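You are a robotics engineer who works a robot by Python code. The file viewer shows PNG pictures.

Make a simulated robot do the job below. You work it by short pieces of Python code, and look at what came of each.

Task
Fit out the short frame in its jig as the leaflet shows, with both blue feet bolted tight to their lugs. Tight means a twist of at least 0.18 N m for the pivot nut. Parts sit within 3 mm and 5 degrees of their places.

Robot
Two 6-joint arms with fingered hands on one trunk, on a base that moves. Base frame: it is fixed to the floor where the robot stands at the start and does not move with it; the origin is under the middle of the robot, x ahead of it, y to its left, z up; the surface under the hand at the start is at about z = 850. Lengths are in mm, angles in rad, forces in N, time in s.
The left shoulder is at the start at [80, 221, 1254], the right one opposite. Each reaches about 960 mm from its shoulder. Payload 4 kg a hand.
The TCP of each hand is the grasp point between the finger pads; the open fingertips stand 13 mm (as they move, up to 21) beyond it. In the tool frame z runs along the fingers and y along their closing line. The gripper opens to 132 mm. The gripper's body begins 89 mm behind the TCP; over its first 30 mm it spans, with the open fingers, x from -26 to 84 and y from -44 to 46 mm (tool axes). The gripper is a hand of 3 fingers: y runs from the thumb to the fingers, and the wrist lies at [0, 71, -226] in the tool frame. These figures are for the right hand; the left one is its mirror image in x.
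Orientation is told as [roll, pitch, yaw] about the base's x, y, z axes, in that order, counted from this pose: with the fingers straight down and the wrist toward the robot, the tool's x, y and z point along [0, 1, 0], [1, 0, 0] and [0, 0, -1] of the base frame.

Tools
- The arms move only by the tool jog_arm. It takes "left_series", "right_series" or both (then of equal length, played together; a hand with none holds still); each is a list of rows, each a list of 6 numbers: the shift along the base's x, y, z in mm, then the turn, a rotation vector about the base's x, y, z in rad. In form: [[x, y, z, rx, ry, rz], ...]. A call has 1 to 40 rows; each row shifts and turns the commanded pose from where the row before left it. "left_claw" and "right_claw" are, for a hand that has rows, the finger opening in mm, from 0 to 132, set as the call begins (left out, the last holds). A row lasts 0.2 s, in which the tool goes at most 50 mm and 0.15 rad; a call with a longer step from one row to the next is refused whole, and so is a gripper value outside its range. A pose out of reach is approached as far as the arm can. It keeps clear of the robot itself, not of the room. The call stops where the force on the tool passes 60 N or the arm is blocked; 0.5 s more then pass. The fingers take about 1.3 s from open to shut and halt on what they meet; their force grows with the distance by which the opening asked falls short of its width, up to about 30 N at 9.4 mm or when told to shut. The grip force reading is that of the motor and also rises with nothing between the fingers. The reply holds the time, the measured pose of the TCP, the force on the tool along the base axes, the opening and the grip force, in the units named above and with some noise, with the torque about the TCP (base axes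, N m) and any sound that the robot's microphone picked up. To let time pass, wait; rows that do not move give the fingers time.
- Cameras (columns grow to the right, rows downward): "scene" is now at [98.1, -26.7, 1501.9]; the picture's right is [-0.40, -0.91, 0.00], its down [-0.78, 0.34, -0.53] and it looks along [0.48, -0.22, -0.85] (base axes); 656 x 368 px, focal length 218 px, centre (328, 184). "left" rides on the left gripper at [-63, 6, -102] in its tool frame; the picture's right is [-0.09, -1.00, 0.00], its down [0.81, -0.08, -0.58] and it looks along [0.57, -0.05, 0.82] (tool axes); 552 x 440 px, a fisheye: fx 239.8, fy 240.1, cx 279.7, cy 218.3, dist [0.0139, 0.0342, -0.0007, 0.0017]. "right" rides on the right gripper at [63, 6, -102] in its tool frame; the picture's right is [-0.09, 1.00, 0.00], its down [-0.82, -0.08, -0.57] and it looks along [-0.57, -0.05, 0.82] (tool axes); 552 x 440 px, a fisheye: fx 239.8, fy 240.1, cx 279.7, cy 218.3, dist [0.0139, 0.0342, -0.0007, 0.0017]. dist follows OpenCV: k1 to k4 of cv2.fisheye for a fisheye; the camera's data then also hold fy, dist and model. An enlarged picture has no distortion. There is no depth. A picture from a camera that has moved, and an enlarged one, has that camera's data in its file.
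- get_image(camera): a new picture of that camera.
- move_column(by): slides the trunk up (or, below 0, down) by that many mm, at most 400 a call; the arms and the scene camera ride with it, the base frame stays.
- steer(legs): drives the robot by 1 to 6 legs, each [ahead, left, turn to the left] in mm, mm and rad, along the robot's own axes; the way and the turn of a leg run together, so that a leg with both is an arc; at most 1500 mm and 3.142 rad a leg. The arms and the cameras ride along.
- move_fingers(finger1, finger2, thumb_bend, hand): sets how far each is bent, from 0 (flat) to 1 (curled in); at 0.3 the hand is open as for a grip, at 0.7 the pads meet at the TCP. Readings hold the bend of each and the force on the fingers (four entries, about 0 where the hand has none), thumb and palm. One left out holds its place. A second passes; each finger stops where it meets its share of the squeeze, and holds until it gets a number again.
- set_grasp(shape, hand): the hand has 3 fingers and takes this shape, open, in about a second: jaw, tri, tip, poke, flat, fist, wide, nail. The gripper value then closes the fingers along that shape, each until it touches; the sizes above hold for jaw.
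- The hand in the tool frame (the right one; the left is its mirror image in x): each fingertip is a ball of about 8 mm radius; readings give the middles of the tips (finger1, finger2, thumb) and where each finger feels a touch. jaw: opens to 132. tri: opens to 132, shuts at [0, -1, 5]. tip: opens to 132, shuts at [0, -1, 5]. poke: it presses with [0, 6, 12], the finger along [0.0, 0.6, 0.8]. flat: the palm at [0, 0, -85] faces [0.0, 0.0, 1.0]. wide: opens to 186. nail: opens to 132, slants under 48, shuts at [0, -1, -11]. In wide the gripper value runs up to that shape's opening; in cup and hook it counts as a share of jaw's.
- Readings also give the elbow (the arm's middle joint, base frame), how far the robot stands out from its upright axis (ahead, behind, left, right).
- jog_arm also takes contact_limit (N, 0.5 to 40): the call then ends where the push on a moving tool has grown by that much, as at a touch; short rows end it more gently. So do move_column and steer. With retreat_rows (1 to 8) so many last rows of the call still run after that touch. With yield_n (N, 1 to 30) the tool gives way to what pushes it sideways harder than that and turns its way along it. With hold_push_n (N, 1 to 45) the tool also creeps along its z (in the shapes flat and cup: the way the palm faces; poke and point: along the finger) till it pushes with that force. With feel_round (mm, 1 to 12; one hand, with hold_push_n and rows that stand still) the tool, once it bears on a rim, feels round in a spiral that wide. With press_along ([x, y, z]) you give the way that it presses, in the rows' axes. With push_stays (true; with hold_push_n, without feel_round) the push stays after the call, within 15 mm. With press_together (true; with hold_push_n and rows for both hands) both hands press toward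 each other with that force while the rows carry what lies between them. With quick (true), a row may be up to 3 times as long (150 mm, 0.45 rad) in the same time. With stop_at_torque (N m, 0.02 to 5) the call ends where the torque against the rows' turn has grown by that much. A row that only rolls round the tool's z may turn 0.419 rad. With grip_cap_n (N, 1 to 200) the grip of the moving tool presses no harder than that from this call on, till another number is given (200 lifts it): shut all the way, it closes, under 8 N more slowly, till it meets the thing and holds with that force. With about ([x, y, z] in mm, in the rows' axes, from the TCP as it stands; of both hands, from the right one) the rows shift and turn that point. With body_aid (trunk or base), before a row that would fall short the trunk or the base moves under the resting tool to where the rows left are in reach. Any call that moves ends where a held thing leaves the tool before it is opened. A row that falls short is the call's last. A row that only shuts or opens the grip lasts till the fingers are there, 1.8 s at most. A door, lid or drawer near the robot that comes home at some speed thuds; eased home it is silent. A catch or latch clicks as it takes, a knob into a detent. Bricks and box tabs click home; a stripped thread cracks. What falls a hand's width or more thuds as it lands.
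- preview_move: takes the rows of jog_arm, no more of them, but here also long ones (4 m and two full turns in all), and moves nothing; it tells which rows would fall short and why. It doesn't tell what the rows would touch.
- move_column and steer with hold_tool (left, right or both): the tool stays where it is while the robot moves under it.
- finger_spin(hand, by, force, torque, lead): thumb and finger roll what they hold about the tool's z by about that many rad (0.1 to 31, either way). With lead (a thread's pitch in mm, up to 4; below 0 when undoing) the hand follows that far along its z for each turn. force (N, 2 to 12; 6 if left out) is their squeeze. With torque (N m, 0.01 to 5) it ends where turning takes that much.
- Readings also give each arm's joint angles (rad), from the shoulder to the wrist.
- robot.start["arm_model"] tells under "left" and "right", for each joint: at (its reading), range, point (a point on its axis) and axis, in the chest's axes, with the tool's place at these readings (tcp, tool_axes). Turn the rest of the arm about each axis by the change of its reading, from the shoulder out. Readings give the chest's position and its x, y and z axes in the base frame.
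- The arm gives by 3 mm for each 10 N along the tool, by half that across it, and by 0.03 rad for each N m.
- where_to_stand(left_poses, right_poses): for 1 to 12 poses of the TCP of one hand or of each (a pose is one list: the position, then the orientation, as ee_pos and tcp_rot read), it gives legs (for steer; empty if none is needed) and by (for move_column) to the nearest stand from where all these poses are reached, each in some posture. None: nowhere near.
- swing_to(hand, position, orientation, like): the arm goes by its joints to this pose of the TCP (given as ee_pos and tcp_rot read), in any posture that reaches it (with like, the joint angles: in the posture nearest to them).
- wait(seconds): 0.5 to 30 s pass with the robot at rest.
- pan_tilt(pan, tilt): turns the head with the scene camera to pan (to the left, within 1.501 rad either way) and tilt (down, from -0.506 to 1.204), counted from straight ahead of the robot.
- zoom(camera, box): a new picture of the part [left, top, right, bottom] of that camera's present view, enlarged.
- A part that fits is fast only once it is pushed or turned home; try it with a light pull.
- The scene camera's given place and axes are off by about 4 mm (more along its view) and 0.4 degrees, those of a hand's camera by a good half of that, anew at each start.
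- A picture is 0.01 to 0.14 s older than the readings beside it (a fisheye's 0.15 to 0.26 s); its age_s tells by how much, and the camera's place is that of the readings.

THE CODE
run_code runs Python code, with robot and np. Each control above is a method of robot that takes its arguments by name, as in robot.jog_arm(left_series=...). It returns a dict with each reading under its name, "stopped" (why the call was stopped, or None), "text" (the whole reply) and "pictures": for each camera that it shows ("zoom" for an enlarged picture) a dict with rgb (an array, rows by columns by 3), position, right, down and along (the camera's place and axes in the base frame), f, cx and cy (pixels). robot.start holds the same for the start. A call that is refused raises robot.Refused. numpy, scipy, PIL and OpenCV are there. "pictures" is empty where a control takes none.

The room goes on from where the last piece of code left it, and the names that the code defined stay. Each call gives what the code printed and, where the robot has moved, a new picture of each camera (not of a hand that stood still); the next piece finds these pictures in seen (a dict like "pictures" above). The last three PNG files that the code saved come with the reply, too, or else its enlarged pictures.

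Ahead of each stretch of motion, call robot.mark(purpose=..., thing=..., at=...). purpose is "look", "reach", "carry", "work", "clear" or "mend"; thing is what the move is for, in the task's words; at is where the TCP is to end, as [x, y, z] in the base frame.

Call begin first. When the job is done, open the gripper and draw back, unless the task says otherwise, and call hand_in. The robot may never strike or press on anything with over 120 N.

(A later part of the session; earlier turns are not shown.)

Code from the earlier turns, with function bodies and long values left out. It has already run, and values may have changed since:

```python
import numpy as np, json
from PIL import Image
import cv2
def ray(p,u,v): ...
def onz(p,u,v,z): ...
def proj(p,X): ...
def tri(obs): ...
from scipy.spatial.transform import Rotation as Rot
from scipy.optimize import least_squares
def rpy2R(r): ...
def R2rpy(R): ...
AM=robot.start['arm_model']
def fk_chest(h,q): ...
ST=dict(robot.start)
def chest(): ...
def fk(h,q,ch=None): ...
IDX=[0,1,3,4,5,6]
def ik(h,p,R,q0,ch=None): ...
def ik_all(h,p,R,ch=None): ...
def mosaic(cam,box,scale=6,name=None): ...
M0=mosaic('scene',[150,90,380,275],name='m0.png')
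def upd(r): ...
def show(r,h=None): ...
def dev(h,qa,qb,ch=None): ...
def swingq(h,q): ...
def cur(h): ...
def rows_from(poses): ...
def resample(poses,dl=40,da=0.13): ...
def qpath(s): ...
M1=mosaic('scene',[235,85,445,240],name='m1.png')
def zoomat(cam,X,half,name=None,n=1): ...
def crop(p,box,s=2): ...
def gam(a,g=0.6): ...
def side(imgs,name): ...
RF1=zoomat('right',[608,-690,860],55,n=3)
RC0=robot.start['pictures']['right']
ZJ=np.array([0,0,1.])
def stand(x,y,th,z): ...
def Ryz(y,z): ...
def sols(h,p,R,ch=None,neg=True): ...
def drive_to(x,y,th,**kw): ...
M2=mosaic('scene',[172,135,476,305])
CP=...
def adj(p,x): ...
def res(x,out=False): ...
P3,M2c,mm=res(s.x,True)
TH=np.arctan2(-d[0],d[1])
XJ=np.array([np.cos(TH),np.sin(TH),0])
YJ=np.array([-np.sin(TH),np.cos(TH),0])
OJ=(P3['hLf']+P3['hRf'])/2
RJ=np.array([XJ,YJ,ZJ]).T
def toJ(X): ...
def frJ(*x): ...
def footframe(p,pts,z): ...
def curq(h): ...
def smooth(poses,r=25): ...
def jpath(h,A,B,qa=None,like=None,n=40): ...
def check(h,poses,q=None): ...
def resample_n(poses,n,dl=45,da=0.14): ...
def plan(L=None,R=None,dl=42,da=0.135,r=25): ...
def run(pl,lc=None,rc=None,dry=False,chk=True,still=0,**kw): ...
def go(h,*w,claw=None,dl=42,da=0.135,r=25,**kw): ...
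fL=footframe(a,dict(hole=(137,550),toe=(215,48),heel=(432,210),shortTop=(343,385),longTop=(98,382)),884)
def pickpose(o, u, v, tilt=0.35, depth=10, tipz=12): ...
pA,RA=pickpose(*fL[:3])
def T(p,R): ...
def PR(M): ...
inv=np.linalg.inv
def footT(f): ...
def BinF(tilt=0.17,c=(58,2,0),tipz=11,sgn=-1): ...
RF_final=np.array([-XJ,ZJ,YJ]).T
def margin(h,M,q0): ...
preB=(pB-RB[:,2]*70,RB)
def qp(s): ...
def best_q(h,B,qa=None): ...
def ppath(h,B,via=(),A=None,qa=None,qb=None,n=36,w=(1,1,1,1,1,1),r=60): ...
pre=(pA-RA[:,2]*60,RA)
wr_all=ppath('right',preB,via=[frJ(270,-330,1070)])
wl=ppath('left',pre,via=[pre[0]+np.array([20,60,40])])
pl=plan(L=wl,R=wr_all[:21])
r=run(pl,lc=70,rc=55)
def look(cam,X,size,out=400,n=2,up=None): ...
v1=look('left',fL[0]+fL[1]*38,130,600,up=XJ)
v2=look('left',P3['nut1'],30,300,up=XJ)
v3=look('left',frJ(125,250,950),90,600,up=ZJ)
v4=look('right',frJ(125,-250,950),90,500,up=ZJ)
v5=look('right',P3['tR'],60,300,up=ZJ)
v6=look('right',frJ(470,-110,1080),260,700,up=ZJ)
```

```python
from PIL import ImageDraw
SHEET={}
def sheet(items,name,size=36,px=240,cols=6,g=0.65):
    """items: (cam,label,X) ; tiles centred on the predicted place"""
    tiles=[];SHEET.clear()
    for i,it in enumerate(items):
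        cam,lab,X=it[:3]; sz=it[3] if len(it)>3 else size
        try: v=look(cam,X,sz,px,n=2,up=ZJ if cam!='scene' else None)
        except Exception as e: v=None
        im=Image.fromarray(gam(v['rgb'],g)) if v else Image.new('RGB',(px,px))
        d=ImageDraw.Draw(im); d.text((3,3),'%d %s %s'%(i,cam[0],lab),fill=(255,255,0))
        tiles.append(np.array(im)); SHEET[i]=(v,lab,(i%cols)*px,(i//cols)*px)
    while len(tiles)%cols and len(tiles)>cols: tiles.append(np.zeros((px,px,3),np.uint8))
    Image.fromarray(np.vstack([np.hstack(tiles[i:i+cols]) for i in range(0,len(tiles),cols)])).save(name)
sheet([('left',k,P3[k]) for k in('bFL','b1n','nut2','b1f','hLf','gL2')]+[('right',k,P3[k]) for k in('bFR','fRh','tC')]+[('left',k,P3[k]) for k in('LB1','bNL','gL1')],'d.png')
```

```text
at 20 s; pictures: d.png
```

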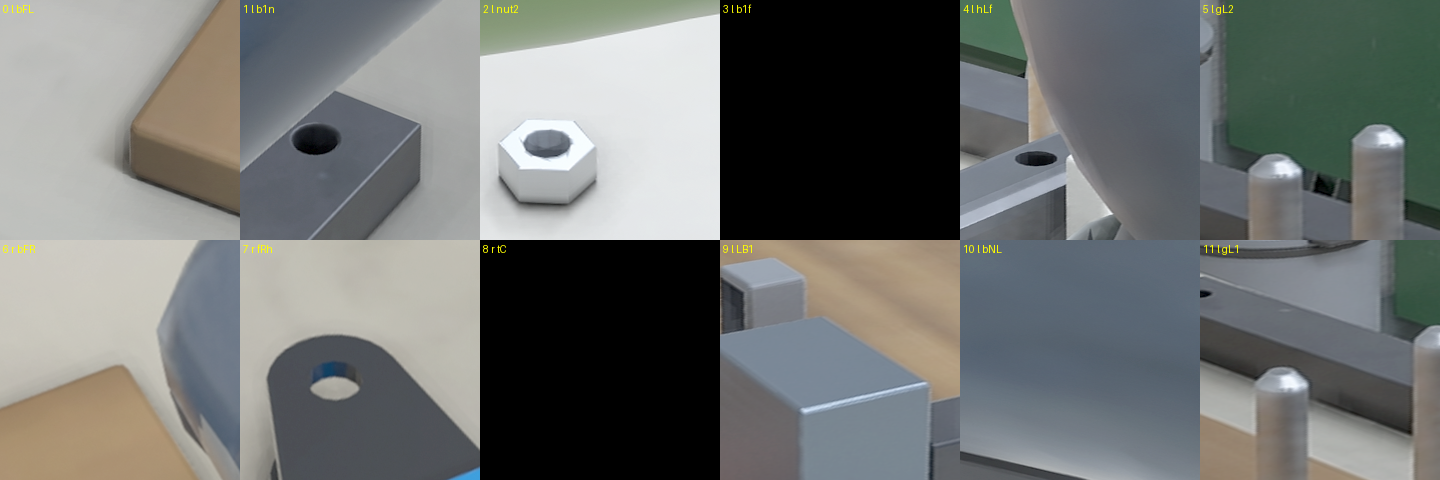

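```python
from scipy.sparse import lil_matrix
OBS=[]   # (view, name, u, v, sigma_px)
for m in(M0,M1,M2): m['cam']='scene'; m['B']=np.array([m['right'],m['down'],m['along']]).T
def ob(v,name,u,w,s=None): OBS.append((v,name,u,w,s or (1.0 if v['cam']=='scene' and v['f']<1400 else max(1.0,v['f']*0.0008))))
def obs_sheet(lst):
    for i,name,u,w in lst:
        v,lab,x0,y0=SHEET[i]; ob(v,name or lab,u-x0,w-y0)
for n,(m,a_,b_) in CP.items():
    if n in('fLh2',): continue
    s_=2.0 if n[0] in 'bcLRk' and n[1]not in'12' else 1.0
    ob(m,n,*a_,s_); ob(M2,n,*b_,s_)
obs_sheet([(0,None,131,126),(1,None,316,139),(2,None,547,143),(4,None,1036,158),(5,None,1276,157),(5,'gL3',1378,128),(6,None,123,366),(7,None,335,380),(9,None,802,411),(11,None,1282,370)])
ob(v1,'fLh',332,470);ob(v2,'nut1',236,157)
for n,u_,w_ in[('b2R',431,89),('LB4',242,273),('LB3',122,204),('cL1',437,410)]: ob(v3,n,u_,w_)
for n,u_,w_ in[('RB3',135,199),('RB2',23,272),('RB1',95,445),('RB4',223,381),('cR2',361,166),('lugRi',294,259)]: ob(v4,n,u_,w_)
ob(v5,'tR',167,161); ob(M2,'lugRi',1312.7,472.7); ob(M1,'lugRi',880+(577-364)/2,160+216/2)
RF1['cam']='right';RF1['B']=np.array([RF1['right'],RF1['down'],RF1['along']]).T
ob(RF1,'fRh',211,389)
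CAMS=['scene','left','right']; CAL={c:np.zeros(6) for c in CAMS}
SAMEZ=[(('hLn','hLf','tL','tC','tR','hRf'),0.5),(('gL1','gL2','gL3','gL4','gR1','gR2','gR3','gR4'),1),(('LB1','LB2','LB3','LB4','RB1','RB2','RB3','RB4'),0.7),(('b2R','b2L','b1n','b1f'),0.3),(('nut1','nut2'),0.3),(('fLh','fRh'),0.3),(('bNL','bFL','bFR'),0.7)]
PRI=[]  # (name, axis vector, value, sigma)
def vkey(v): return (v['cam'],)+tuple(np.round(v['position'],1))
def BA(verbose=True):
    global P3,VN
    names=sorted({o[1] for o in OBS}); names=[n for n in names if len({vkey(o[0]) for o in OBS if o[1]==n})>1]
    O=[o for o in OBS if o[1] in names]; keys=sorted({vkey(o[0]) for o in O})
    pi=np.array([names.index(o[1]) for o in O]); vi=np.array([keys.index(vkey(o[0])) for o in O]); ci=np.array([CAMS.index(o[0]['cam']) for o in O])
    pos=np.array([o[0]['position'] for o in O],float); B=np.array([o[0]['B'] for o in O]); D=np.array([ray(o[0],o[2],o[3])[1] for o in O]); sg=np.array([o[4]/o[0]['f'] for o in O])
    E1=np.cross(D,[0.3,0.5,0.1]);E1/=np.linalg.norm(E1,axis=1)[:,None];E2=np.cross(D,E1)
    nv=len(keys); X0=np.array([P3[n] if n in P3 else tri([(o[0],o[2],o[3]) for o in O if o[1]==n])[0] for n in names])
    sc=np.array([[3,3,5,.005,.005,.005]]+[[1.8,1.8,2.5,.003,.003,.003]]*2)
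    sv=np.array([[1.,1.,1.,.001,.001,.001] if k[0]=='scene' else [.3,.3,.3,.001,.001,.001] for k in keys])
    def f(x):
        c=x[:18].reshape(3,6)*sc; w=x[18:18+6*nv].reshape(nv,6)*sv; X=x[18+6*nv:].reshape(-1,3)
        e=c[ci]+w[vi]; o=pos+np.einsum('nij,nj->ni',B,e[:,:3]); rv=np.einsum('nij,nj->ni',B,e[:,3:])
        d=X[pi]-o; d/=np.linalg.norm(d,axis=1)[:,None]; d=Rot.from_rotvec(-rv).apply(d)
        r=[(d*E1).sum(1)/sg,(d*E2).sum(1)/sg,x[:18+6*nv]]
        for g,s_ in SAMEZ:
            z=X[[names.index(n) for n in g if n in names],2]; r.append((z-z.mean())/s_)
        r.append([(X[names.index(n)]@a-val)/s_ for n,a,val,s_ in PRI])
        return np.concatenate(r)
    s=least_squares(f,np.r_[np.zeros(18+6*nv),X0.ravel()],loss='soft_l1',f_scale=1.5,max_nfev=25)
    c=s.x[:18].reshape(3,6)*sc
    for i,k in enumerate(CAMS): CAL[k]=c[i]
    VN={k:w for k,w in zip(keys,s.x[18:18+6*nv].reshape(nv,6)*sv)}
    P3.update({n:X for n,X in zip(names,s.x[18+6*nv:].reshape(-1,3))})
    e=np.hypot(s.fun[:len(O)],s.fun[len(O):2*len(O)])
    if verbose:
        sd=np.sqrt(np.diag(np.linalg.inv(s.jac.T@s.jac)))[:18].reshape(3,6)*sc
        for i,k in enumerate(CAMS): print(k,c[i,:3].round(1),(c[i,3:]*1000).round(1),'+-',sd[i,:3].round(1),(sd[i,3:]*1000).round(1))
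        print('rms %.2f; worst'%np.sqrt((e**2).mean()),[(O[i][1],O[i][0]['cam'],round(float(e[i]),1)) for i in np.argsort(-e)[:5]])
def cal(v):
    e=CAL[v['cam']]+VN.get(vkey(v),0); q=dict(v); Rm=Rot.from_rotvec(v['B']@e[3:]).as_matrix()
    q['position']=np.array(v['position'])+v['B']@e[:3]
    for k in('right','down','along'): q[k]=Rm@np.array(v[k])
    return q
def setJ():
    global TH,XJ,YJ,OJ,RJ,RF_final
    d=P3['tL']-P3['tR']+P3['hLf']-P3['hRf']; e=P3['tC']-(P3['hLf']+P3['hRf'])/2
    TH=(np.arctan2(-d[0],d[1])*2+np.arctan2(e[1],e[0]))/3
    XJ=np.array([np.cos(TH),np.sin(TH),0]);YJ=np.array([-np.sin(TH),np.cos(TH),0])
    OJ=(P3['hLf']+P3['hRf'])/2; OJ[2]=0; RJ=np.array([XJ,YJ,ZJ]).T; RF_final=np.array([-XJ,ZJ,YJ]).T
    print('TH',np.degrees(TH),'OJ',OJ)
def pp(*ns): print('; '.join('%s %s'%(n,toJ(P3[n]).round(1).tolist()) for n in (ns or P3)))
BA();setJ();pp()
```

```text
scene [ 0.  -0.8  0.7] [-5.3  4.3 -0.1] +- [2.  1.9 3.1] [1.9 2.1 2. ]
left [-6.8  2.4 -5.8] [0.5 0.2 2.6] +- [3.  2.1 2.1] [2.3 1.9 2.3]
right [ 3.   1.2 -6.3] [-0.6 -0.7  1.1] +- [1.2 1.  2.6] [2.3 2.6 2.6]
rms 2.08; worst [('cL1', 'left', 14.5), ('cL1', 'scene', 11.7), ('cL1', 'scene', 9.5), ('RB2', 'scene', 2.4), ('RB2', 'scene', 2.1)]
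TH -8.372707046338281 OJ [ 440.94 -235.58    0.  ]
hLn [-55.1, 231.4, 929.7]; hLf [0.1, 231.4, 929.5]; tL [323.5, 135.5, 929.6]; tC [324.0, -0.2, 929.6]; tR [323.9, -136.5, 929.4]; hRf [-0.1, -231.4, 929.6]; bNL [-83.6, 290.2, 867.4]; bFL [355.1, 290.7, 867.5]; bFR [355.9, -291.2, 867.5]; LB1 [159.2, 262.2, 965.0]; LB2 [159.0, 225.4, 965.3]; LB3 [136.3, 225.9, 964.7]; LB4 [136.4, 261.8, 965.0]; RB1 [159.5, -226.3, 965.4]; RB2 [159.1, -258.7, 965.4]; RB3 [136.6, -262.5, 965.6]; RB4 [136.5, -226.8, 965.5]; gL1 [15.6, 169.9, 937.1]; gL2 [-17.1, 170.0, 937.3]; gL3 [-39.2, 170.0, 937.2]; gL4 [-72.0, 169.9, 937.1]; gR1 [16.1, -170.3, 936.5]; gR2 [-16.4, -170.7, 936.1]; gR3 [-38.2, -170.6, 936.0]; gR4 [-71.6, -170.7, 936.2]; b2R [-141.2, -52.3, 869.3]; b2L [-152.8, 410.7, 869.4]; b1n [71.3, 337.7, 869.4]; b1f [534.5, 339.4, 869.4]; nut1 [284.8, 522.4, 864.0]; nut2 [-6.2, 473.2, 863.9]; fLh [236.1, 463.5, 884.8]; fLh2 [232.6, 461.1, 866.0]; fRh [230.4, -439.6, 884.9]; cL1 [92.5, 257.4, 930.4]; cL2 [84.3, 241.7, 922.2]; cL3 [41.6, 265.1, 934.4]; cL4 [42.4, 242.4, 931.7]; cR2 [85.1, -267.1, 919.9]; cR3 [42.5, -266.3, 932.6]; ring [125.7, 75.4, 885.6]; keytip [204.6, -80.1, 897.3]; tabFL [558.3, 619.7, 859.6]; lugRi [112.7, -246.8, 944.8]
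at 20 s; pictures: none, as the robot has not moved
```

```python
OBS[:]=[o for o in OBS if not(o[1]=='cL1' and o[0]['cam']=='left')]
ob(v3,'cL2',437,410);ob(v3,'cL1',527,465)
def tipsW(h):
    p,Rm=cur(h); return np.array(ST[h+'_fingertips'])@Rm.T+p
for h in('left','right'):
    p,Rm=cur(h); c_=robot.get_image(camera=h)['pictures'][h]
    print(h,Rm.T@(c_['position']-p),(Rm.T@c_['right']).round(4).tolist(),(Rm.T@c_['along']).round(4).tolist())
sheet([(h,'tip%d'%i,tipsW(h)[i]) for h in('left','right') for i in range(3)],'d.png',size=30)
im=Image.open('d.png');d=ImageDraw.Draw(im)
for i in range(6): d.ellipse([i*240+120-64,120-64,i*240+120+64,120+64],outline=(255,0,0))
im.save('d.png')
BA();setJ()
```

```text
left [ -61.7     5.99 -101.49] [-0.0931, -0.9956, 0.0037] [0.5739, -0.0507, 0.8174]
right [  64.87    6.15 -102.31] [-0.0941, 0.9955, -0.0011] [-0.5741, -0.0534, 0.8172]
scene [-0.2 -1.1  1.5] [-5.5  5.1  0.4] +- [2.1 1.9 3. ] [1.9 2.1 2.1]
left [-5.4  1.9 -5.8] [ 0.3 -0.5  3.5] +- [2.8 2.  2.1] [2.3 1.9 2.4]
right [ 2.7  1.2 -6. ] [-0.4 -0.6  0.3] +- [1.2 1.  2.5] [2.3 2.6 2.5]
rms 0.58; worst [('RB2', 'scene', 2.4), ('RB2', 'scene', 2.1), ('gL1', 'scene', 1.6), ('fRh', 'scene', 1.5), ('RB4', 'scene', 1.5)]
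TH -8.413640747077112 OJ [ 441.11 -236.      0.  ]
at 20 s; pictures: d.png
```

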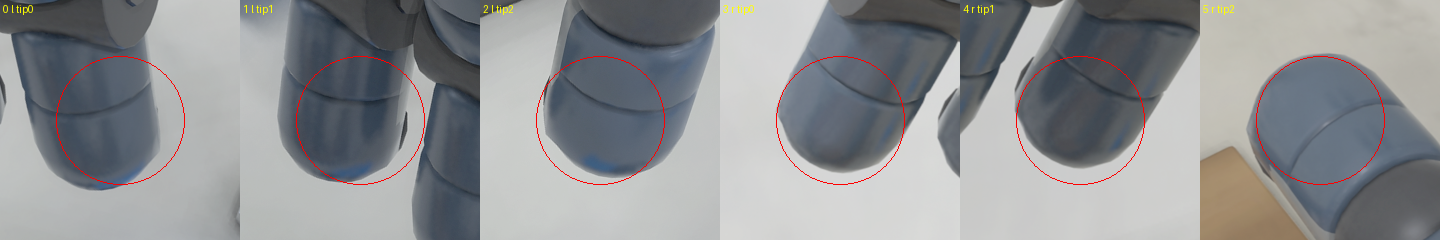

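```python
FIX=[]  # (view,X,u,v,sigma_mm) : known points in the robot's own readings
tw=list(tipsW('left'))+list(tipsW('right'))
for i,(u_,w_) in enumerate([(97,127),(340,120),(608,113),(841,110),(1080,106),(1320,118)]):
    v,lab,x0,y0=SHEET[i]; FIX.append((v,tw[i],u_-x0,w_-y0,1.2))
STAND=1
for o in OBS: o[0].setdefault('stand',0 if any(o[0] is m for m in(M0,M1,RF1)) else 1)
_look=look
def look(*a,**k):
    v=_look(*a,**k); v['stand']=STAND; return v
SO={}
def BA(verbose=True):
    global P3,VN,SO
    names=sorted({o[1] for o in OBS}); names=[n for n in names if len({vkey(o[0]) for o in OBS if o[1]==n})>1]
    O=[o for o in OBS if o[1] in names]; nO=len(O)
    O+=[(v,None,u,w,s_/np.linalg.norm(X-v['position'])*v['f']) for v,X,u,w,s_ in FIX]; XF=np.array([f_[1] for f_ in FIX])
    keys=sorted({vkey(o[0]) for o in O})
    pi=np.array([names.index(o[1]) for o in O[:nO]]); vi=np.array([keys.index(vkey(o[0])) for o in O]); ci=np.array([CAMS.index(o[0]['cam']) for o in O])
    si=np.array([o[0].get('stand',STAND) for o in O]); si[nO:]=STAND; ns=STAND+1
    pos=np.array([o[0]['position'] for o in O],float); B=np.array([o[0]['B'] for o in O]); D=np.array([ray(o[0],o[2],o[3])[1] for o in O]); sg=np.array([o[4]/o[0]['f'] for o in O])
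    E1=np.cross(D,[0.3,0.5,0.1]);E1/=np.linalg.norm(E1,axis=1)[:,None];E2=np.cross(D,E1)
    nv=len(keys); X0=np.array([P3[n] if n in P3 else tri([(o[0],o[2],o[3]) for o in O if o[1]==n])[0] for n in names])
    sc=np.array([[3,3,5,.005,.005,.005]]+[[1.6,1.6,2.2,.003,.003,.003]]*2)
    sv=np.array([[1.,1.,1.,.001,.001,.001] if k[0]=='scene' else [.4,.4,.4,.001,.001,.001] for k in keys])
    ss=np.tile([5,5,0.005],(ns,1)); ss[STAND]=0; n0=18+6*nv+3*ns
    gi=[([names.index(n) for n in g if n in names],s_) for g,s_ in SAMEZ]; pr=[(names.index(n),a,val,s_) for n,a,val,s_ in PRI]
    def f(x):
        c=x[:18].reshape(3,6)*sc; w=x[18:18+6*nv].reshape(nv,6)*sv; so=x[18+6*nv:n0].reshape(ns,3)*ss; X=x[n0:].reshape(-1,3)
        e=c[ci]+w[vi]; o=pos+np.einsum('nij,nj->ni',B,e[:,:3]); rv=np.einsum('nij,nj->ni',B,e[:,3:])
        t=so[si]; o=o+np.c_[t[:,0]-t[:,2]*pos[:,1],t[:,1]+t[:,2]*pos[:,0],0*t[:,0]]; rv[:,2]+=t[:,2]
        d=np.vstack([X[pi],XF])-o; d/=np.linalg.norm(d,axis=1)[:,None]; d=d-np.cross(rv,d)
        r=[(d*E1).sum(1)/sg,(d*E2).sum(1)/sg,x[:n0]]
        for g,s_ in gi:
            if g: z=X[g,2]; r.append((z-z.mean())/s_)
        r.append([(X[i]@a-val)/s_ for i,a,val,s_ in pr])
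        return np.concatenate(r)
    x=np.r_[np.zeros(n0),X0.ravel()]
    for it in range(8):
        r=f(x); J=np.array([(f(x+1e-4*e_)-r)/1e-4 for e_ in np.eye(len(x))]).T if it in(0,2,5) else J
        W=np.ones(len(r)); W[:2*len(O)]=1/np.sqrt(1+(r[:2*len(O)]/2)**2) if it else 1
        H=J.T@(J*W[:,None]); x=x-np.linalg.solve(H,J.T@(W*r))
    r=f(x); c=x[:18].reshape(3,6)*sc
    for i,k in enumerate(CAMS): CAL[k]=c[i]
    VN={k:w for k,w in zip(keys,x[18:18+6*nv].reshape(nv,6)*sv)}; SO=dict(enumerate(x[18+6*nv:n0].reshape(ns,3)*ss))
    P3.update({n:X for n,X in zip(names,x[n0:].reshape(-1,3))})
    e=np.hypot(r[:len(O)],r[len(O):2*len(O)])
    if verbose:
        sd=np.sqrt(np.diag(np.linalg.inv(H)))[:18].reshape(3,6)*sc
        for i,k in enumerate(CAMS): print(k,c[i,:3].round(1),(c[i,3:]*1000).round(1),'+-',sd[i,:3].round(1),(sd[i,3:]*1000).round(1))
        print('stands',[(v*[1,1,1000]).round(1).tolist() for v in SO.values()],'rms %.2f; worst'%np.sqrt((e**2).mean()),[(O[i][1],O[i][0]['cam'],round(float(e[i]),1)) for i in np.argsort(-e)[:5]])
def cal(v):
    e=CAL[v['cam']]+VN.get(vkey(v),0); q=dict(v); t=SO.get(v.get('stand',STAND),np.zeros(3)); p=np.array(v['position'],float)
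    Rm=Rot.from_rotvec(v['B']@e[3:]+[0,0,t[2]]).as_matrix()
    q['position']=p+v['B']@e[:3]+[t[0]-t[2]*p[1],t[1]+t[2]*p[0],0]
    for k in('right','down','along'): q[k]=Rm@np.array(v[k])
    return q
BA();setJ();pp('hLf','tC','bFL','LB1','LB4','RB4','b1n','nut1','fLh','fRh','lugRi','cL1','cL2')
```

```text
scene [ 1.5 -1.8 10.7] [-5.4  6.  -1.6] +- [1.9 1.7 1.4] [1.8 1.8 1.6]
left [-1.3 -1.3 -0.3] [1.7 0.1 2.3] +- [0.8 0.7 1.1] [2.2 1.9 1.8]
right [-0.1  0.1  0.8] [ 1.4  0.9 -2. ] +- [0.7 0.7 1.2] [2.2 2.4 2.3]
stands [[-0.1, 0.6, -0.1], [0.0, 0.0, 0.0]] rms 0.59; worst [('RB2', 'scene', 2.4), ('RB2', 'scene', 2.2), ('gL1', 'scene', 1.6), ('RB4', 'scene', 1.5), ('fRh', 'scene', 1.4)]
TH -8.283685033387432 OJ [ 444.79 -239.56    0.  ]
hLf [0.1, 230.5, 923.7]; tC [322.7, -0.2, 923.6]; bFL [353.5, 288.9, 862.3]; LB1 [158.4, 261.0, 959.1]; LB4 [135.8, 260.6, 959.2]; RB4 [136.1, -226.0, 959.3]; b1n [70.9, 336.0, 863.7]; nut1 [283.9, 519.8, 858.1]; fLh [235.1, 461.0, 878.6]; fRh [230.6, -439.4, 878.6]; lugRi [112.4, -246.1, 938.7]; cL1 [84.7, 265.4, 915.3]; cL2 [84.4, 241.1, 915.2]
at 20 s; pictures: none, as the robot has not moved
```

```python
fL=footframe(cal(v1),dict(hole=(332,470),toe=(273,92),heel=(456,220),shortTop=(435,349),longTop=(269,349),tip=(332,518),blkS=(424,351),blkL=(276,351),hl=(313,470),hr=(351,470)),878.6); print(fL)
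print('nut',[onz(cal(v2),*p_,858.1).round(1) for p_ in[(169,153),(212,93),(280,98),(270,225),(195,218)]])
def pickpose(o,u,v,tilt=0.35,depth=10.5,tipz=5,uc=32.5):
    y=v+0.05*u; y/=np.linalg.norm(y); uu=u-(u@y)*y; uu/=np.linalg.norm(uu)
    z=-ZJ*np.cos(tilt)+uu*np.sin(tilt)
    c=o+u*uc+v*(-5.5)-ZJ*depth
    return c-z*tipz,Ryz(y,z)
pA,RA=pickpose(*fL[:3]); print(pA,R2rpy(RA))
for t_ in([-12,26,5],[12,26,5],[0,-26,5]):
    X=pA+RA@t_-fL[0]; print(round(X@fL[1],1),round(X@fL[2],1),(pA+RA@t_)[2].round(1))
```

```text
(array([743.93, 182.69, 878.6 ]), array([ 0.99, -0.15, -0.  ]), array([0.15, 0.99, 0.  ]), {'hole': (0.0, 0.0), 'toe': (84.7, 13.2), 'heel': (55.5, -27.9), 'shortTop': (26.7, -23.0), 'longTop': (26.7, 14.0), 'tip': (-10.5, 0.0), 'blkS': (26.2, -20.5), 'blkL': (26.2, 12.4), 'hl': (-0.0, 4.2), 'hr': (0.0, -4.2)})
nut [array([802.3, 240.8, 858.1]), array([807.5, 235.4, 858.1]), array([805.7, 228.5, 858.1]), array([793.2, 231.5, 858.1]), array([795.2, 239.1, 858.1])]
[773.58 172.78 872.8 ] [-0.35 -0.    1.37]
45.1 19.9 872.2
22.5 21.0 864.0
31.2 -31.5 868.1
at 20 s; pictures: none, as the robot has not moved
```

```python
def pickpose(o,u,v,tilt=0.35,depth=11,tipz=5,uc=32.5):
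    y=v-0.02*u; y/=np.linalg.norm(y); uu=u-(u@y)*y; uu/=np.linalg.norm(uu)
    z=-ZJ*np.cos(tilt)+uu*np.sin(tilt)
    c=o+u*uc+v*(-5.3)-ZJ*depth
    return c-z*tipz,Ryz(y,z)
pA,RA=pickpose(*fL[:3])
def grip(h,w,n=1,**kw):
    r=show(robot.jog_arm(**{h+'_series':[[0]*6]*n,h+'_claw':w},**kw),h); print('  tips',r[h+'_fingertips'],'forces',r[h+'_finger forces']); return r
robot.mark(purpose='reach',thing='left blue foot',at=pA.round().tolist())
r=go('left',(pA,RA),claw=56,dl=20)
v7=look('left',fL[0]+fL[1]*38,120,500,up=XJ)
r=grip('left',0,grip_cap_n=20)
v8=look('left',fL[0]+fL[1]*38,120,500,up=XJ)
side([gam(v7['rgb'],0.7),gam(v8['rgb'],0.7)],'d.png')
```

```text
left: 4 rows, ik err 0.0000, margins [1.21 1.56 1.09 2.07 0.06 2.01], end q [ 0.61  0.44  0.    1.13  0.76 -1.72  0.9 ], elbow zmin 1115
t=21.6 stop=None
 left pos [772.1, 172.4, 872.8] rot [-0.352, -0.004, 1.442] F [0.7, 0.4, 0.0] T [0.01, -0.01, -0.04] w 56.1 gf 0.0 q [0.62, 0.43, 0.0, 1.16, 0.75, -1.73, 0.91]
  >> left joints allow a turn about the tool's z of: [4.014, -1.92]
  left J [264.5 454.8 872.8]  miss(J) [-1.4 -0.7  0.5] rot miss [ 4. -2. -0.]
t=23.5 stop=None
 left pos [772.2, 172.5, 873.2] rot [-0.351, -0.007, 1.443] F [-0.7, 0.7, 0.0] T [0.02, 0.0, 0.0] w 34.1 gf 19.9 q [0.62, 0.43, 0.0, 1.16, 0.75, -1.73, 0.91]
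  >> left joints allow a turn about the tool's z of: [4.014, -1.92]
  tips [[-12.2, 25.0, 4.0], [11.9, 24.0, 4.7], [-0.5, -24.4, 2.8]] forces [9.1, 8.5, 0.0, 0.0, 17.3, 0.0]
at 24 s; pictures: scene, left, d.png
```

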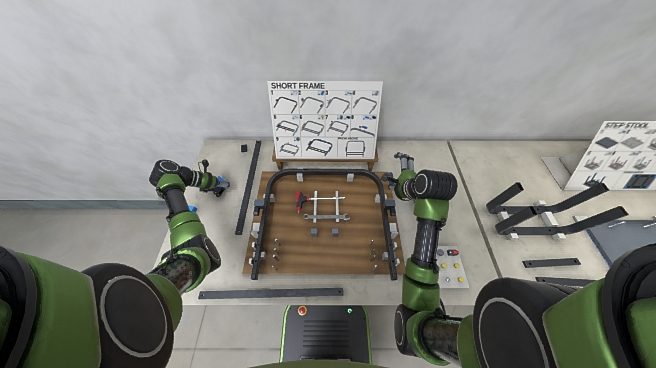

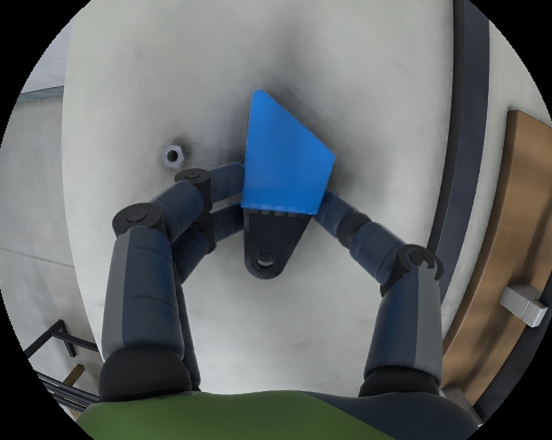

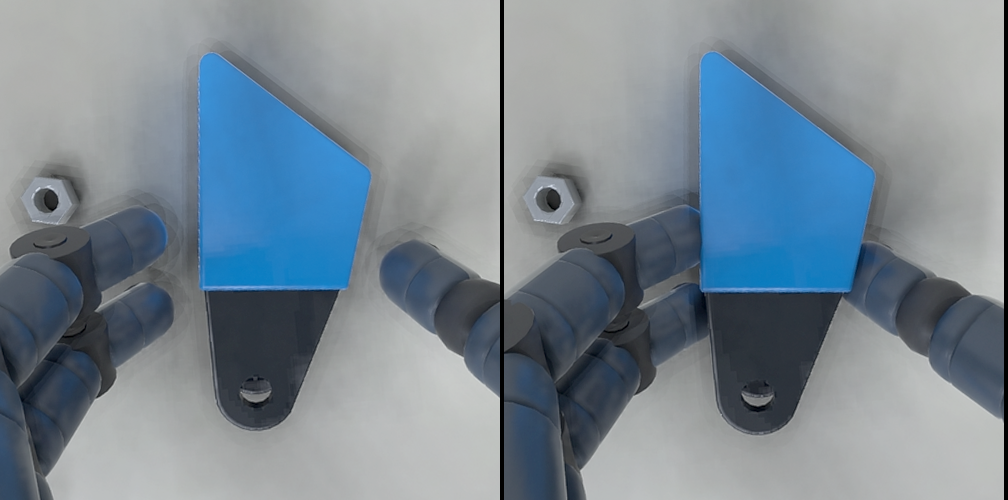

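```python
ob(v7,'fLh',256,391);ob(v7,'nut1',49,200);ob(v7,'fLlong',201,289);ob(v7,'fLshort',349,289);ob(v1,'fLlong',269,349);ob(v1,'fLshort',435,349)
BA();setJ();pp('fLh','fLlong','fLshort','nut1','hLf')
zt=P3['fLh'][2]
fL2=footframe(cal(v8),dict(hole=(758-504,396),toe=(701-504,45),heel=(877-504,171),shortTop=(853-504,292),longTop=(701-504,291)),zt); print(fL2)
def camT(v): return T(v['position'],v['B'])
CT={'left':T([-63,6,-102],np.array([[-0.09,-1.0,0],[0.81,-0.08,-0.58],[0.57,-0.05,0.82]]).T)}
FT=13.0
def footT(f):
    o,u,v=f[:3]; return T(o-ZJ*FT,np.array([u,v,np.cross(u,v)]).T)
A_in_F=inv(footT(fL2))@T(*cur('left')); print(A_in_F.round(3))
B_in_F=BinF(tilt=0.17,c=(58,2,0),tipz=4.5)
FH1=T(frJ(170,160,1010),Rot.from_rotvec(ZJ*0.6).as_matrix()@Rot.from_rotvec(YJ*-0.25).as_matrix()@RF_final)
pAH,RAH=PR(FH1@A_in_F); pB,RB=PR(FH1@B_in_F); preB=(pB-RB[:,2]*60,RB)
p0,Ra=cur('left'); up_=(p0+[0,0,50],Ra)
wl=[(p0+[0,0,z_],Ra) for z_ in(0,10,25)]+ppath('left',(pAH,RAH),A=up_,via=[frJ(250,400,1030)])
wr=ppath('right',(preB[0]+RJ@[0,-40,10],RB))
for p,Rm in wl[::5]: print(toJ(p).round(),(RJ.T@Rm[:,2]).round(2))
for p,Rm in wr[::5]: print(toJ(p).round(),(RJ.T@Rm[:,2]).round(2))
pl=plan(L=wl,R=wr); run(pl,dry=True)
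```

```text
scene [ 1.4 -1.6 10.9] [-5.4  5.8 -1.9] +- [1.9 1.7 1.4] [1.8 1.8 1.6]
left [-1.8 -0.4 -1. ] [3.7 0.2 2.4] +- [0.7 0.7 1.1] [2.1 1.8 1.8]
right [-0.2  0.2  1.2] [ 2.1  0.5 -2.3] +- [0.7 0.7 1.2] [2.1 2.4 2.3]
stands [[-0.3, 0.1, -0.4], [0.0, 0.0, 0.0]] rms 0.63; worst [('RB2', 'scene', 2.5), ('RB2', 'scene', 2.3), ('fLh', 'left', 1.9), ('fRh', 'scene', 1.8), ('gL1', 'scene', 1.6)]
TH -8.28440644871411 OJ [ 444.79 -239.73    0.  ]
fLh [235.6, 461.4, 876.9]; fLlong [262.3, 475.4, 874.2]; fLshort [262.2, 437.5, 873.8]; nut1 [284.6, 520.5, 857.0]; hLf [0.1, 230.6, 923.3]
(array([744.68, 183.23, 876.92]), array([ 0.99, -0.15, -0.  ]), array([0.15, 0.99, 0.  ]), {'hole': (0.0, 0.0), 'toe': (85.6, 13.9), 'heel': (57.1, -28.1), 'shortTop': (27.4, -23.4), 'longTop': (27.4, 14.4)})
[[-0.94 -0.03  0.34 28.83]
 [-0.02  1.    0.01 -6.4 ]
 [-0.34  0.01 -0.94  9.28]
 [ 0.    0.    0.    1.  ]]
[265. 455. 873.] [ 0.34  0.01 -0.94]
[262. 445. 942.] [ 0.48  0.02 -0.88]
[255. 420. 990.] [ 0.75 -0.   -0.66]
[ 241.  380. 1021.] [ 0.89 -0.13 -0.44]
[ 220.  330. 1021.] [ 0.9  -0.32 -0.29]
[ 199.  281. 1014.] [ 0.83 -0.53 -0.16]
[ 177.  232. 1007.] [ 0.68 -0.73 -0.08]
[ 156.  182. 1001.] [ 0.43 -0.9  -0.05]
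[ 232. -245. 1071.] [ 0.9   0.03 -0.43]
[ 213. -200. 1070.] [ 0.88  0.04 -0.48]
[ 195. -154. 1070.] [ 0.84  0.07 -0.54]
[ 176. -109. 1069.] [ 0.79  0.11 -0.61]
[ 157.  -63. 1068.] [ 0.71  0.15 -0.69]
[ 139.  -18. 1068.] [ 0.61  0.19 -0.77]
[ 120.   28. 1067.] [ 0.49  0.22 -0.84]
[ 102.   73. 1066.] [ 0.34  0.23 -0.91]
 left: 23 rows, ik err 0.0000, margins [1.21 1.07 0.68 2.02 0.15 1.26], end q [ 0.43 -0.07  0.    1.79  0.83 -1.66 -1.74], elbow zmin 1067
 right: 23 rows, ik err 0.0000, margins [1.33 1.03 0.23 2.11 0.18 1.27], end q [-0.54  0.13  0.    2.16  0.75 -1.83  1.73], elbow zmin 1067
every row is in reach
at 24 s; pictures: scene
```

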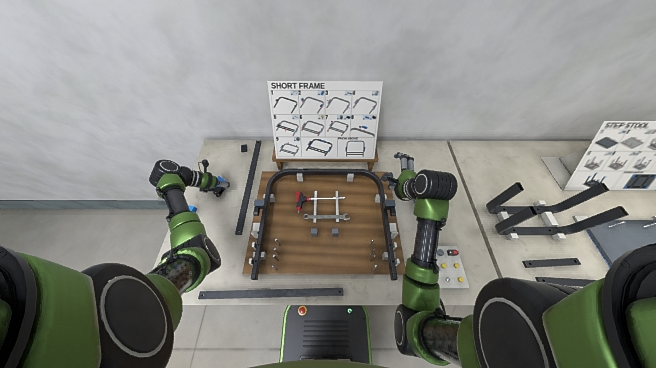

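```python
def toolray(h,pic,u,v,x):
    p,Rm=cur(h); o,d=ray(pic,u,v); o=Rm.T@(o-p); d=Rm.T@d
    return (o+d*(x-o[0])/d[0]).round(1)
pic=robot.get_image(camera='left')['pictures']['left']
print('DIP',toolray('left',pic,192,175,-22),'PIP',toolray('left',pic,137,215,-23),'base',toolray('left',pic,145,375,-12),'thumb PIP',toolray('left',pic,420,258,-11),'thumb DIP',toolray('left',pic,352,228,0),'tbase',toolray('left',pic,405,385,0))
pic=robot.get_image(camera='right')['pictures']['right']
print('DIP',toolray('right',pic,390,178,22),'PIP',toolray('right',pic,443,221,23),'thumb PIP',toolray('right',pic,130,264,11),ST['right_fingertips'])
p0_,Rm0=np.array(robot.start['right_ee_pos']),rpy2R(robot.start['right_tcp_rot'])
for u_,w_,x_ in[(432,178,22),(457,228,23),(130,268,11)]:
    o,d=ray(RC0,u_,w_); o=Rm0.T@(o-p0_); d=Rm0.T@d; print((o+d*(x_-o[0])/d[0]).round(1))
```

```text
DIP [-22.   37.3 -17.6] PIP [-23.   45.4 -48.1] base [-12.   29.3 -88. ] thumb PIP [-11.  -50.1 -45.4] thumb DIP [ -0.  -33.3 -14.5] tbase [  0.  -33.8 -85.5]
DIP [ 22.   47.5 -18.7] PIP [ 23.   53.1 -50.8] thumb PIP [ 11.  -55.8 -47.7] [[11.5, 35.4, 5.3], [-11.8, 34.6, 4.3], [0.2, -35.6, 3.9]]
[ 22.   64.9 -24.5]
[ 23.   53.9 -57.7]
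[ 11.  -51.5 -52.7]
at 24 s; pictures: none, as the robot has not moved
```

```python
def hand_spheres(h,w=40,tips=None,body=True):
    sx=1 if h=='right' else -1; S=[]
    if tips is None: t=w/2+8; tips=[[12*sx,t,5],[-12*sx,t,5],[0,-t,4]]
    for k,tp in enumerate(tips):
        tp=np.array(tp,float); sg=-1 if k==2 else 1; a=abs(tp[1]); xb=[13*sx,-13*sx,0][k]
        dip=np.array([tp[0]*0.75+xb*0.25,sg*np.interp(a,[8,25,35,74],[21,36,46,66]),np.interp(a,[8,25,74],[-15,-17,-24])+tp[2]-5])
        pip=np.array([tp[0]*0.4+xb*0.6,sg*np.interp(a,[8,25,35,74],[38,47,53,54]),np.interp(a,[8,25,74],[-44,-47,-55])+(tp[2]-5)*0.5])
        base=np.array([xb,sg*32,-88])
        for (P,Q,r0,r1,n) in((tp,dip,8,9.5,5),(dip,pip,9.5,12,5),(pip,base,12,13,4)):
            for s in np.linspace(0,1,n,endpoint=False): S.append(np.r_[P+(Q-P)*s,r0+(r1-r0)*s])
    if body:
        for y in(-22,0,24):
            for z in(-108,-130): S.append([0,y,z,27])
        S+= [[45*sx,6,-108,24],[64*sx,6,-108,22],[0,15,-160,45],[0,45,-195,45],[0,71,-226,58]]
    return np.array(S,float)
def WS(S,p,Rm): return np.c_[S[:,:3]@Rm.T+p,S[:,3]]
ZT=851.;ZF=923.4
BOX={'table':([-175,-1500,700],[560,620,ZT]),'board':([-83,-290,850],[354,290,862]),'leaflet':([385,-245,850],[560,245,1350]),'wall':([565,-2000,0],[700,2000,2000]),
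 'topbar':([314,-231,888],[331,231,ZF]),'key':([140,-85,860],[235,115,898]),'spanner':([105,-95,860],[145,90,884]),'caps':([45,-52,860],[80,52,905]),'plate':([-125,-500,850],[20,-335,905])}
for s_,n in((1,'L'),(-1,'R')):
    def bx(x0,x1,y0,y1,z1,z0=860): return ([x0,min(s_*y0,s_*y1),z0],[x1,max(s_*y0,s_*y1),z1])
    BOX['tube'+n]=bx(-110,320,222.5,238.5,ZF,888); BOX['block'+n]=bx(136,159,225,261,959,ZF); BOX['lug'+n]=bx(101,136,246,261,950,927)
    BOX['crad'+n]=bx(56,85,241,266,915); BOX['wedge'+n]=bx(42,56,241,266,928); BOX['pins'+n]=bx(-75,19,166,174,931); BOX['stops'+n]=bx(-65,10,241,250,931)
def clear(h,poses,w=40,tips=None,skip=(),top=3,extra=None):
    S=hand_spheres(h,w,tips); S=S if extra is None else np.vstack([S,extra]); best={}
    for i,(p,Rm) in enumerate(poses):
        W=WS(S,p,Rm); X=(W[:,:3]-OJ)@RJ
        for n,(lo,hi) in BOX.items():
            if n in skip: continue
            d=np.linalg.norm(np.maximum(0,np.maximum(np.array(lo)-X,X-np.array(hi))),axis=1)-W[:,3]
            if n not in best or d.min()<best[n][0]: best[n]=(round(float(d.min()),1),i,int(d.argmin()))
    o=sorted(best.items(),key=lambda kv:kv[1][0])[:top]; print(' clear',h,o); return o[0][1][0]
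def handgap(Lp,Rp,wl=40,wr=40,tl=None,tr=None):
    SL,SR=hand_spheres('left',wl,tl),hand_spheres('right',wr,tr); b=(1e9,)
    for i,(a,c) in enumerate(zip(Lp,Rp)):
        A_,B_=WS(SL,*a),WS(SR,*c); D=np.linalg.norm(A_[:,None,:3]-B_[None,:,:3],axis=2)-A_[:,None,3]-B_[None,:,3]
        if D.min()<b[0]: b=(round(float(D.min()),1),i,np.unravel_index(D.argmin(),D.shape))
    print(' hand gap',b[0],'row',b[1],[int(k) for k in b[2]]); return b[0]
for X,Y,Z_ in((170,160,1010),(190,120,1030),(180,140,1045)):
    FH1=T(frJ(X,Y,Z_),Rot.from_rotvec(ZJ*0.6).as_matrix()@Rot.from_rotvec(YJ*-0.3).as_matrix()@RF_final)
    print(X,Y,Z_,margin('left',FH1@A_in_F,[0.5,0,0,1.8,0.7,-1.8,-1.8]),margin('right',FH1@B_in_F,[-0.5,0.2,0,1.9,0.6,-1.6,1.7]))
    clear('left',[PR(FH1@A_in_F)],w=56)
for w_ in(24,44): handgap([PR(FH1@A_in_F)],[PR(FH1@B_in_F)],34,w_); handgap([PR(FH1@A_in_F)],[PR(FH1@B_in_F)],56,w_)
```

```text
170 160 1010 (np.float64(0.37502607067202964), array([ 0.42, -0.08,  0.  ,  1.8 ,  0.82, -1.63, -1.77])) (np.float64(0.44660242316842913), array([-0.63,  0.12,  0.  ,  1.92,  0.69, -1.56,  1.59]))
 clear left [('blockL', (-11.1, 0, 40)), ('lugL', (6.6, 0, 42)), ('tubeL', (16.9, 0, 38))]
190 120 1030 (np.float64(0.42425365352130795), array([ 0.3 , -0.06,  0.  ,  1.85,  0.8 , -1.58, -1.65])) (np.float64(0.3377500325210383), array([-0.52,  0.13,  0.  ,  1.97,  0.74, -1.67,  1.56]))
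 clear left [('blockL', (17.8, 0, 42)), ('lugL', (28.7, 0, 43)), ('tubeL', (53.2, 0, 42))]
180 140 1045 (np.float64(0.35003314398522045), array([ 0.36, -0.06,  0.  ,  1.89,  0.81, -1.66, -1.66])) (np.float64(0.33771833919226046), array([-0.57,  0.16,  0.  ,  1.99,  0.71, -1.67,  1.62]))
 clear left [('blockL', (28.8, 0, 40)), ('lugL', (41.8, 0, 42)), ('tubeL', (57.2, 0, 38))]
 hand gap 8.0 row 0 [2, 31]
 hand gap 11.0 row 0 [3, 34]
 hand gap 11.7 row 0 [4, 32]
 hand gap 13.9 row 0 [6, 35]
at 24 s; pictures: none, as the robot has not moved
```

```python
FH1=T(frJ(180,140,1040),Rot.from_rotvec(ZJ*0.6).as_matrix()@Rot.from_rotvec(YJ*-0.3).as_matrix()@RF_final)
pAH,RAH=PR(FH1@A_in_F); pB,RB=PR(FH1@B_in_F); preB=(pB-RB[:,2]*45,RB)
wl=[(p0+[0,0,z_],Ra) for z_ in(0,10,25)]+ppath('left',(pAH,RAH),A=up_,via=[frJ(250,400,1050)])
wr=ppath('right',preB,via=[preB[0]+RJ@[20,-130,10]])
pl=plan(L=wl,R=wr)
c1=clear('left',pl['left'][2:],34);c2=clear('right',pl['right'],46);g=handgap(pl['left'],pl['right'],34,46)
if min(c1,c2,g)>8:
    robot.mark(purpose='carry',thing='left blue foot (turn it upright, pass it to the right hand)',at=pAH.round().tolist())
    r=run(pl,rc=46)
```

```text
clear left [('blockL', (14.6, 19, 38)), ('lugL', (27.9, 18, 38)), ('tubeL', (50.1, 19, 38))]
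 clear right [('blockR', (77.5, 0, 38)), ('lugR', (91.8, 0, 38)), ('tubeR', (109.8, 0, 33))]
 hand gap 19.0 row 24 [5, 28]
 left: 24 rows, ik err 0.0000, margins [1.21 1.06 0.61 2.03 0.15 1.33], end q [ 0.36 -0.07  0.    1.88  0.81 -1.65 -1.67], elbow zmin 1067
 right: 24 rows, ik err 0.0000, margins [1.3  1.01 0.19 2.14 0.22 1.3 ], end q [-0.57  0.16  0.    2.11  0.73 -1.76  1.7 ], elbow zmin 1067
t=29.7 stop=None
 left pos [615.9, -128.8, 1025.4] rot [1.251, -1.299, -2.718] F [0.2, -0.2, 0.0] T [0.01, 0.0, 0.0] w 34.1 gf 19.8 q [0.36, -0.07, 0.0, 1.89, 0.81, -1.65, -1.67]
 right pos [572.6, -162.5, 1068.6] rot [0.466, -0.002, -1.113] F [-0.1, 0.3, 0.4] T [0.01, -0.03, -0.02] w 45.9 gf 0.2 q [-0.57, 0.15, 0.0, 2.12, 0.73, -1.76, 1.71]
  >> left joints allow a turn about the tool's z of: [1.222, -0.524] | right joints allow a turn about the tool's z of: [1.222, -0.349]
  left J [ 153.3  134.4 1025.4]  miss(J) [-0.2  1.3  0. ] rot miss [-3.  2.  0.]
  right J [ 115.4   94.8 1068.6]  miss(J) [ 0.1 -0.9 -0.3] rot miss [-4.  3.  2.]
at 30 s; pictures: scene, right, left
```

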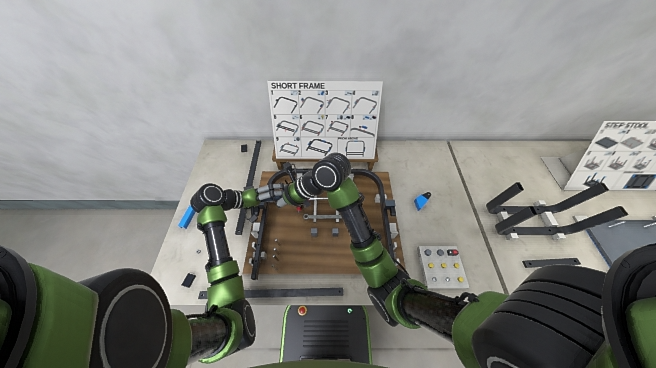

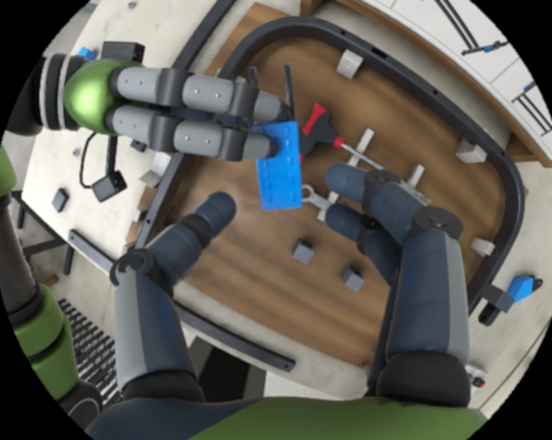

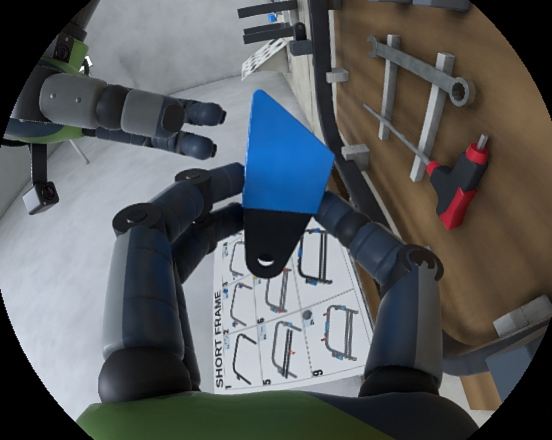

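```python
def overlay(v,lines,g=0.65,col=(255,60,0),calib=True):
    c_=cal(v) if calib else v; im=gam(v['rgb'],g).copy()
    for ln in lines:
        pts=np.array([proj(c_,X) for X in ln]); cv2.polylines(im,[np.round((pts-0.5)*8).astype(np.int32)],False,col,1,cv2.LINE_AA,3)
    return im
def ap(M,pts): return np.array(pts,float)@M[:3,:3].T+M[:3,3]
def circ(c,r,a,b,n=24): return [np.array(c,float)+r*(np.cos(t)*np.array(a,float)+np.sin(t)*np.array(b,float)) for t in np.linspace(0,2*np.pi,n+1)]
FW=13.0;EO=12.0;EI=8.7
def foot_lines(F):
    poly=[(27,14.2),(85,13.6),(56.3,-28),(27,-23.2),(27,14.2)]; L=[]
    for w in(FW,-FW): L.append([(u,v,w) for u,v in poly])
    for u,v in poly[:4]: L.append([(u,v,FW),(u,v,-FW)])
    for w in(EO,-EO): L.append(circ((0,0,w),4.2,(1,0,0),(0,1,0)))
    for w in(EO,EI,-EI,-EO): L.append([(27,12.4,w)]+[(10.6*np.cos(t),10.6*np.sin(t),w) for t in np.linspace(1.64,4.35,10)]+[(27,-20.6,w)])
    return [ap(F,l) for l in L]
F=T(*cur('left'))@inv(A_in_F)
va=look('right',ap(F,[38,5,0]),110,650,up=-F[:3,0]); vb=look('left',ap(F,[38,-3,10]),110,650,up=-F[:3,0])
side([overlay(va,foot_lines(F)),overlay(vb,foot_lines(F))],'d.png')
```

```text
at 30 s; pictures: d.png
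```

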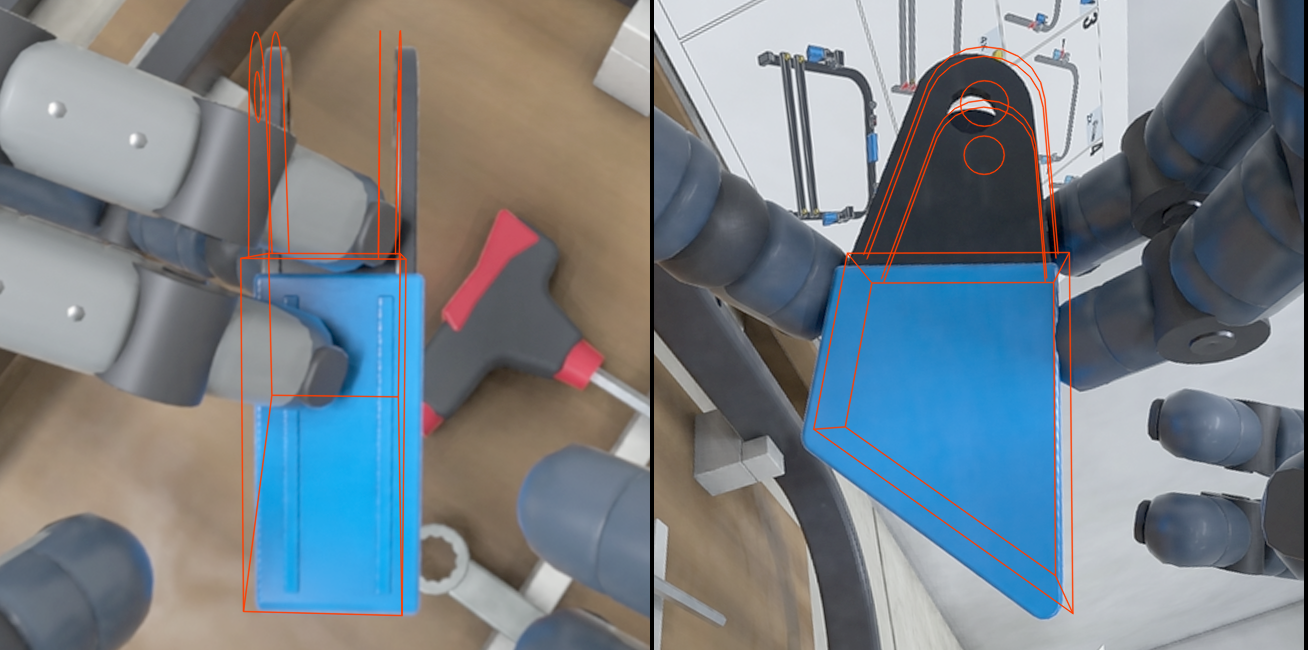

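```python
def camtool(v,p,rpy):
    Rm=rpy2R(rpy); return (Rm.T@(v['position']-np.array(p))).round(1),(Rot.from_matrix(Rm.T@v['B']).as_rotvec()).round(4).tolist()
print(camtool(v1,[747.4,181.5,942.1],[-0.347,0.004,1.385]))
print(camtool(v7,[772.1,172.4,872.8],[-0.352,-0.004,1.442]),v7['position'])
print(camtool(v8,[772.2,172.5,873.2],[-0.351,-0.007,1.443]),v8['position'])
print(camtool(vb,ST['left_ee_pos'],ST['left_tcp_rot']))
print(camtool(v4,[639.1,-515.9,1070.7],[0.536,-1.041,-0.72]))
print(camtool(va,ST['right_ee_pos'],ST['right_tcp_rot']))
print(camtool(RF1,[579.3,-717.7,1047.9],[-0.505,-0.031,1.387]))
print(camtool(dict(position=RC0['position'],B=np.array([RC0['right'],RC0['down'],RC0['along']]).T),robot.start['right_ee_pos'],robot.start['right_tcp_rot']))
print(Rot.from_matrix(v8['B']@v7['B'].T).as_rotvec()*1000)
print(ST['left_fingertips'])
```

```text
(array([ -61.7,    6. , -101.5]), [-0.4668, 0.5066, -1.6073])
(array([ -62.6,    6.1, -100.8]), [-0.464, 0.5051, -1.6056]) [796.6 174.9 989. ]
(array([ -62.4,    6.2, -100.7]), [-0.4623, 0.5057, -1.6064]) [796.7 174.8 989.3]
(array([ -63.6,    4.2, -100.4]), [-0.459, 0.5071, -1.6068])
(array([  64.9,    6.1, -102.3]), [-0.4648, -0.5091, 1.6074])
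(array([  63.1,    7. , -100.8]), [-0.4608, -0.5097, 1.6068])
(array([  62.5,    6.8, -101.6]), [-0.4601, -0.5062, 1.6078])
(array([  62.6,    6.6, -102.8]), [-0.4623, -0.5083, 1.6054])
[ 1.59 -0.06  1.62]
[[-12.2, 25.0, 4.0], [11.9, 24.0, 4.7], [-0.5, -24.4, 2.8]]
at 30 s; pictures: none, as the robot has not moved
```

```python
CT={'left':T([-62.9,6.1,-101.5],Rot.from_rotvec([-0.4623,0.5075,-1.6067]).as_matrix()),'right':T([62.9,6.1,-101.5],Rot.from_rotvec([-0.4623,-0.5075,1.6067]).as_matrix())}
def toolT(h,v=None):
    if v is None:
        c_=robot.get_image(camera=h)['pictures'][h]; Bm=np.array([c_['right'],c_['down'],c_['along']]).T; pos=c_['position']
    else: Bm,pos=v['B'],v['position']
    u_,_,vt=np.linalg.svd(Bm); return T(pos,u_@vt)@inv(CT[h])
A_in_F=inv(footT(fL2))@toolT('left',v8)
F=toolT('left')@inv(A_in_F)
def fitpose(F0,obs,sp=(2,0.02)):
    """obs: (view, model point, u, v)"""
    def mk(x): return F0@T(x[:3],Rot.from_rotvec(x[3:]).as_matrix())
    cv_={id(o[0]):cal(o[0]) for o in obs}
    def f(x):
        M=mk(x); r=[]
        for v,X,u,w in obs:
            Xw=ap(M,X); r+=list((proj(cv_[id(v)],Xw)-(u,w))*np.linalg.norm(Xw-v['position'])/v['f']/0.3)
        return np.r_[r,x[:3]/sp[0],x[3:]/sp[1]]
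    s=least_squares(f,np.zeros(6),x_scale=[1,1,1,.01,.01,.01]); print(' fit',s.x[:3].round(1),(s.x[3:]*1000).round(),'res mm',(s.fun[:-6]*0.3).round(1)); return mk(s.x)
side([overlay(va,foot_lines(F)),overlay(vb,foot_lines(F))],'d.png')
for lab,px in dict(a=(257,274),b=(424,274),c=(256,612),d=(420,614),e1=(266,48),e2=(286,48),e3=(399,48),e4=(419,48)).items():
    o,d=ray(cal(va),*px); Fi=inv(F); o=ap(Fi,o); d=Fi[:3,:3]@d; vv=14 if lab[0]!='e' else 1
    print(lab,(o+d*(vv-o[1])/d[1]).round(1),end=' ')
```

```text
a [28.2 14.  10.8] b [ 28.   14.  -15.9] c [84.4 14.  11.2] d [ 84.1  14.  -16. ] e1 [-9.8  1.  10.8] e2 [-9.8  1.   7.4] e3 [ -9.6   1.  -11.8] e4 [ -9.6   1.  -15.2]
at 30 s; pictures: d.png
```

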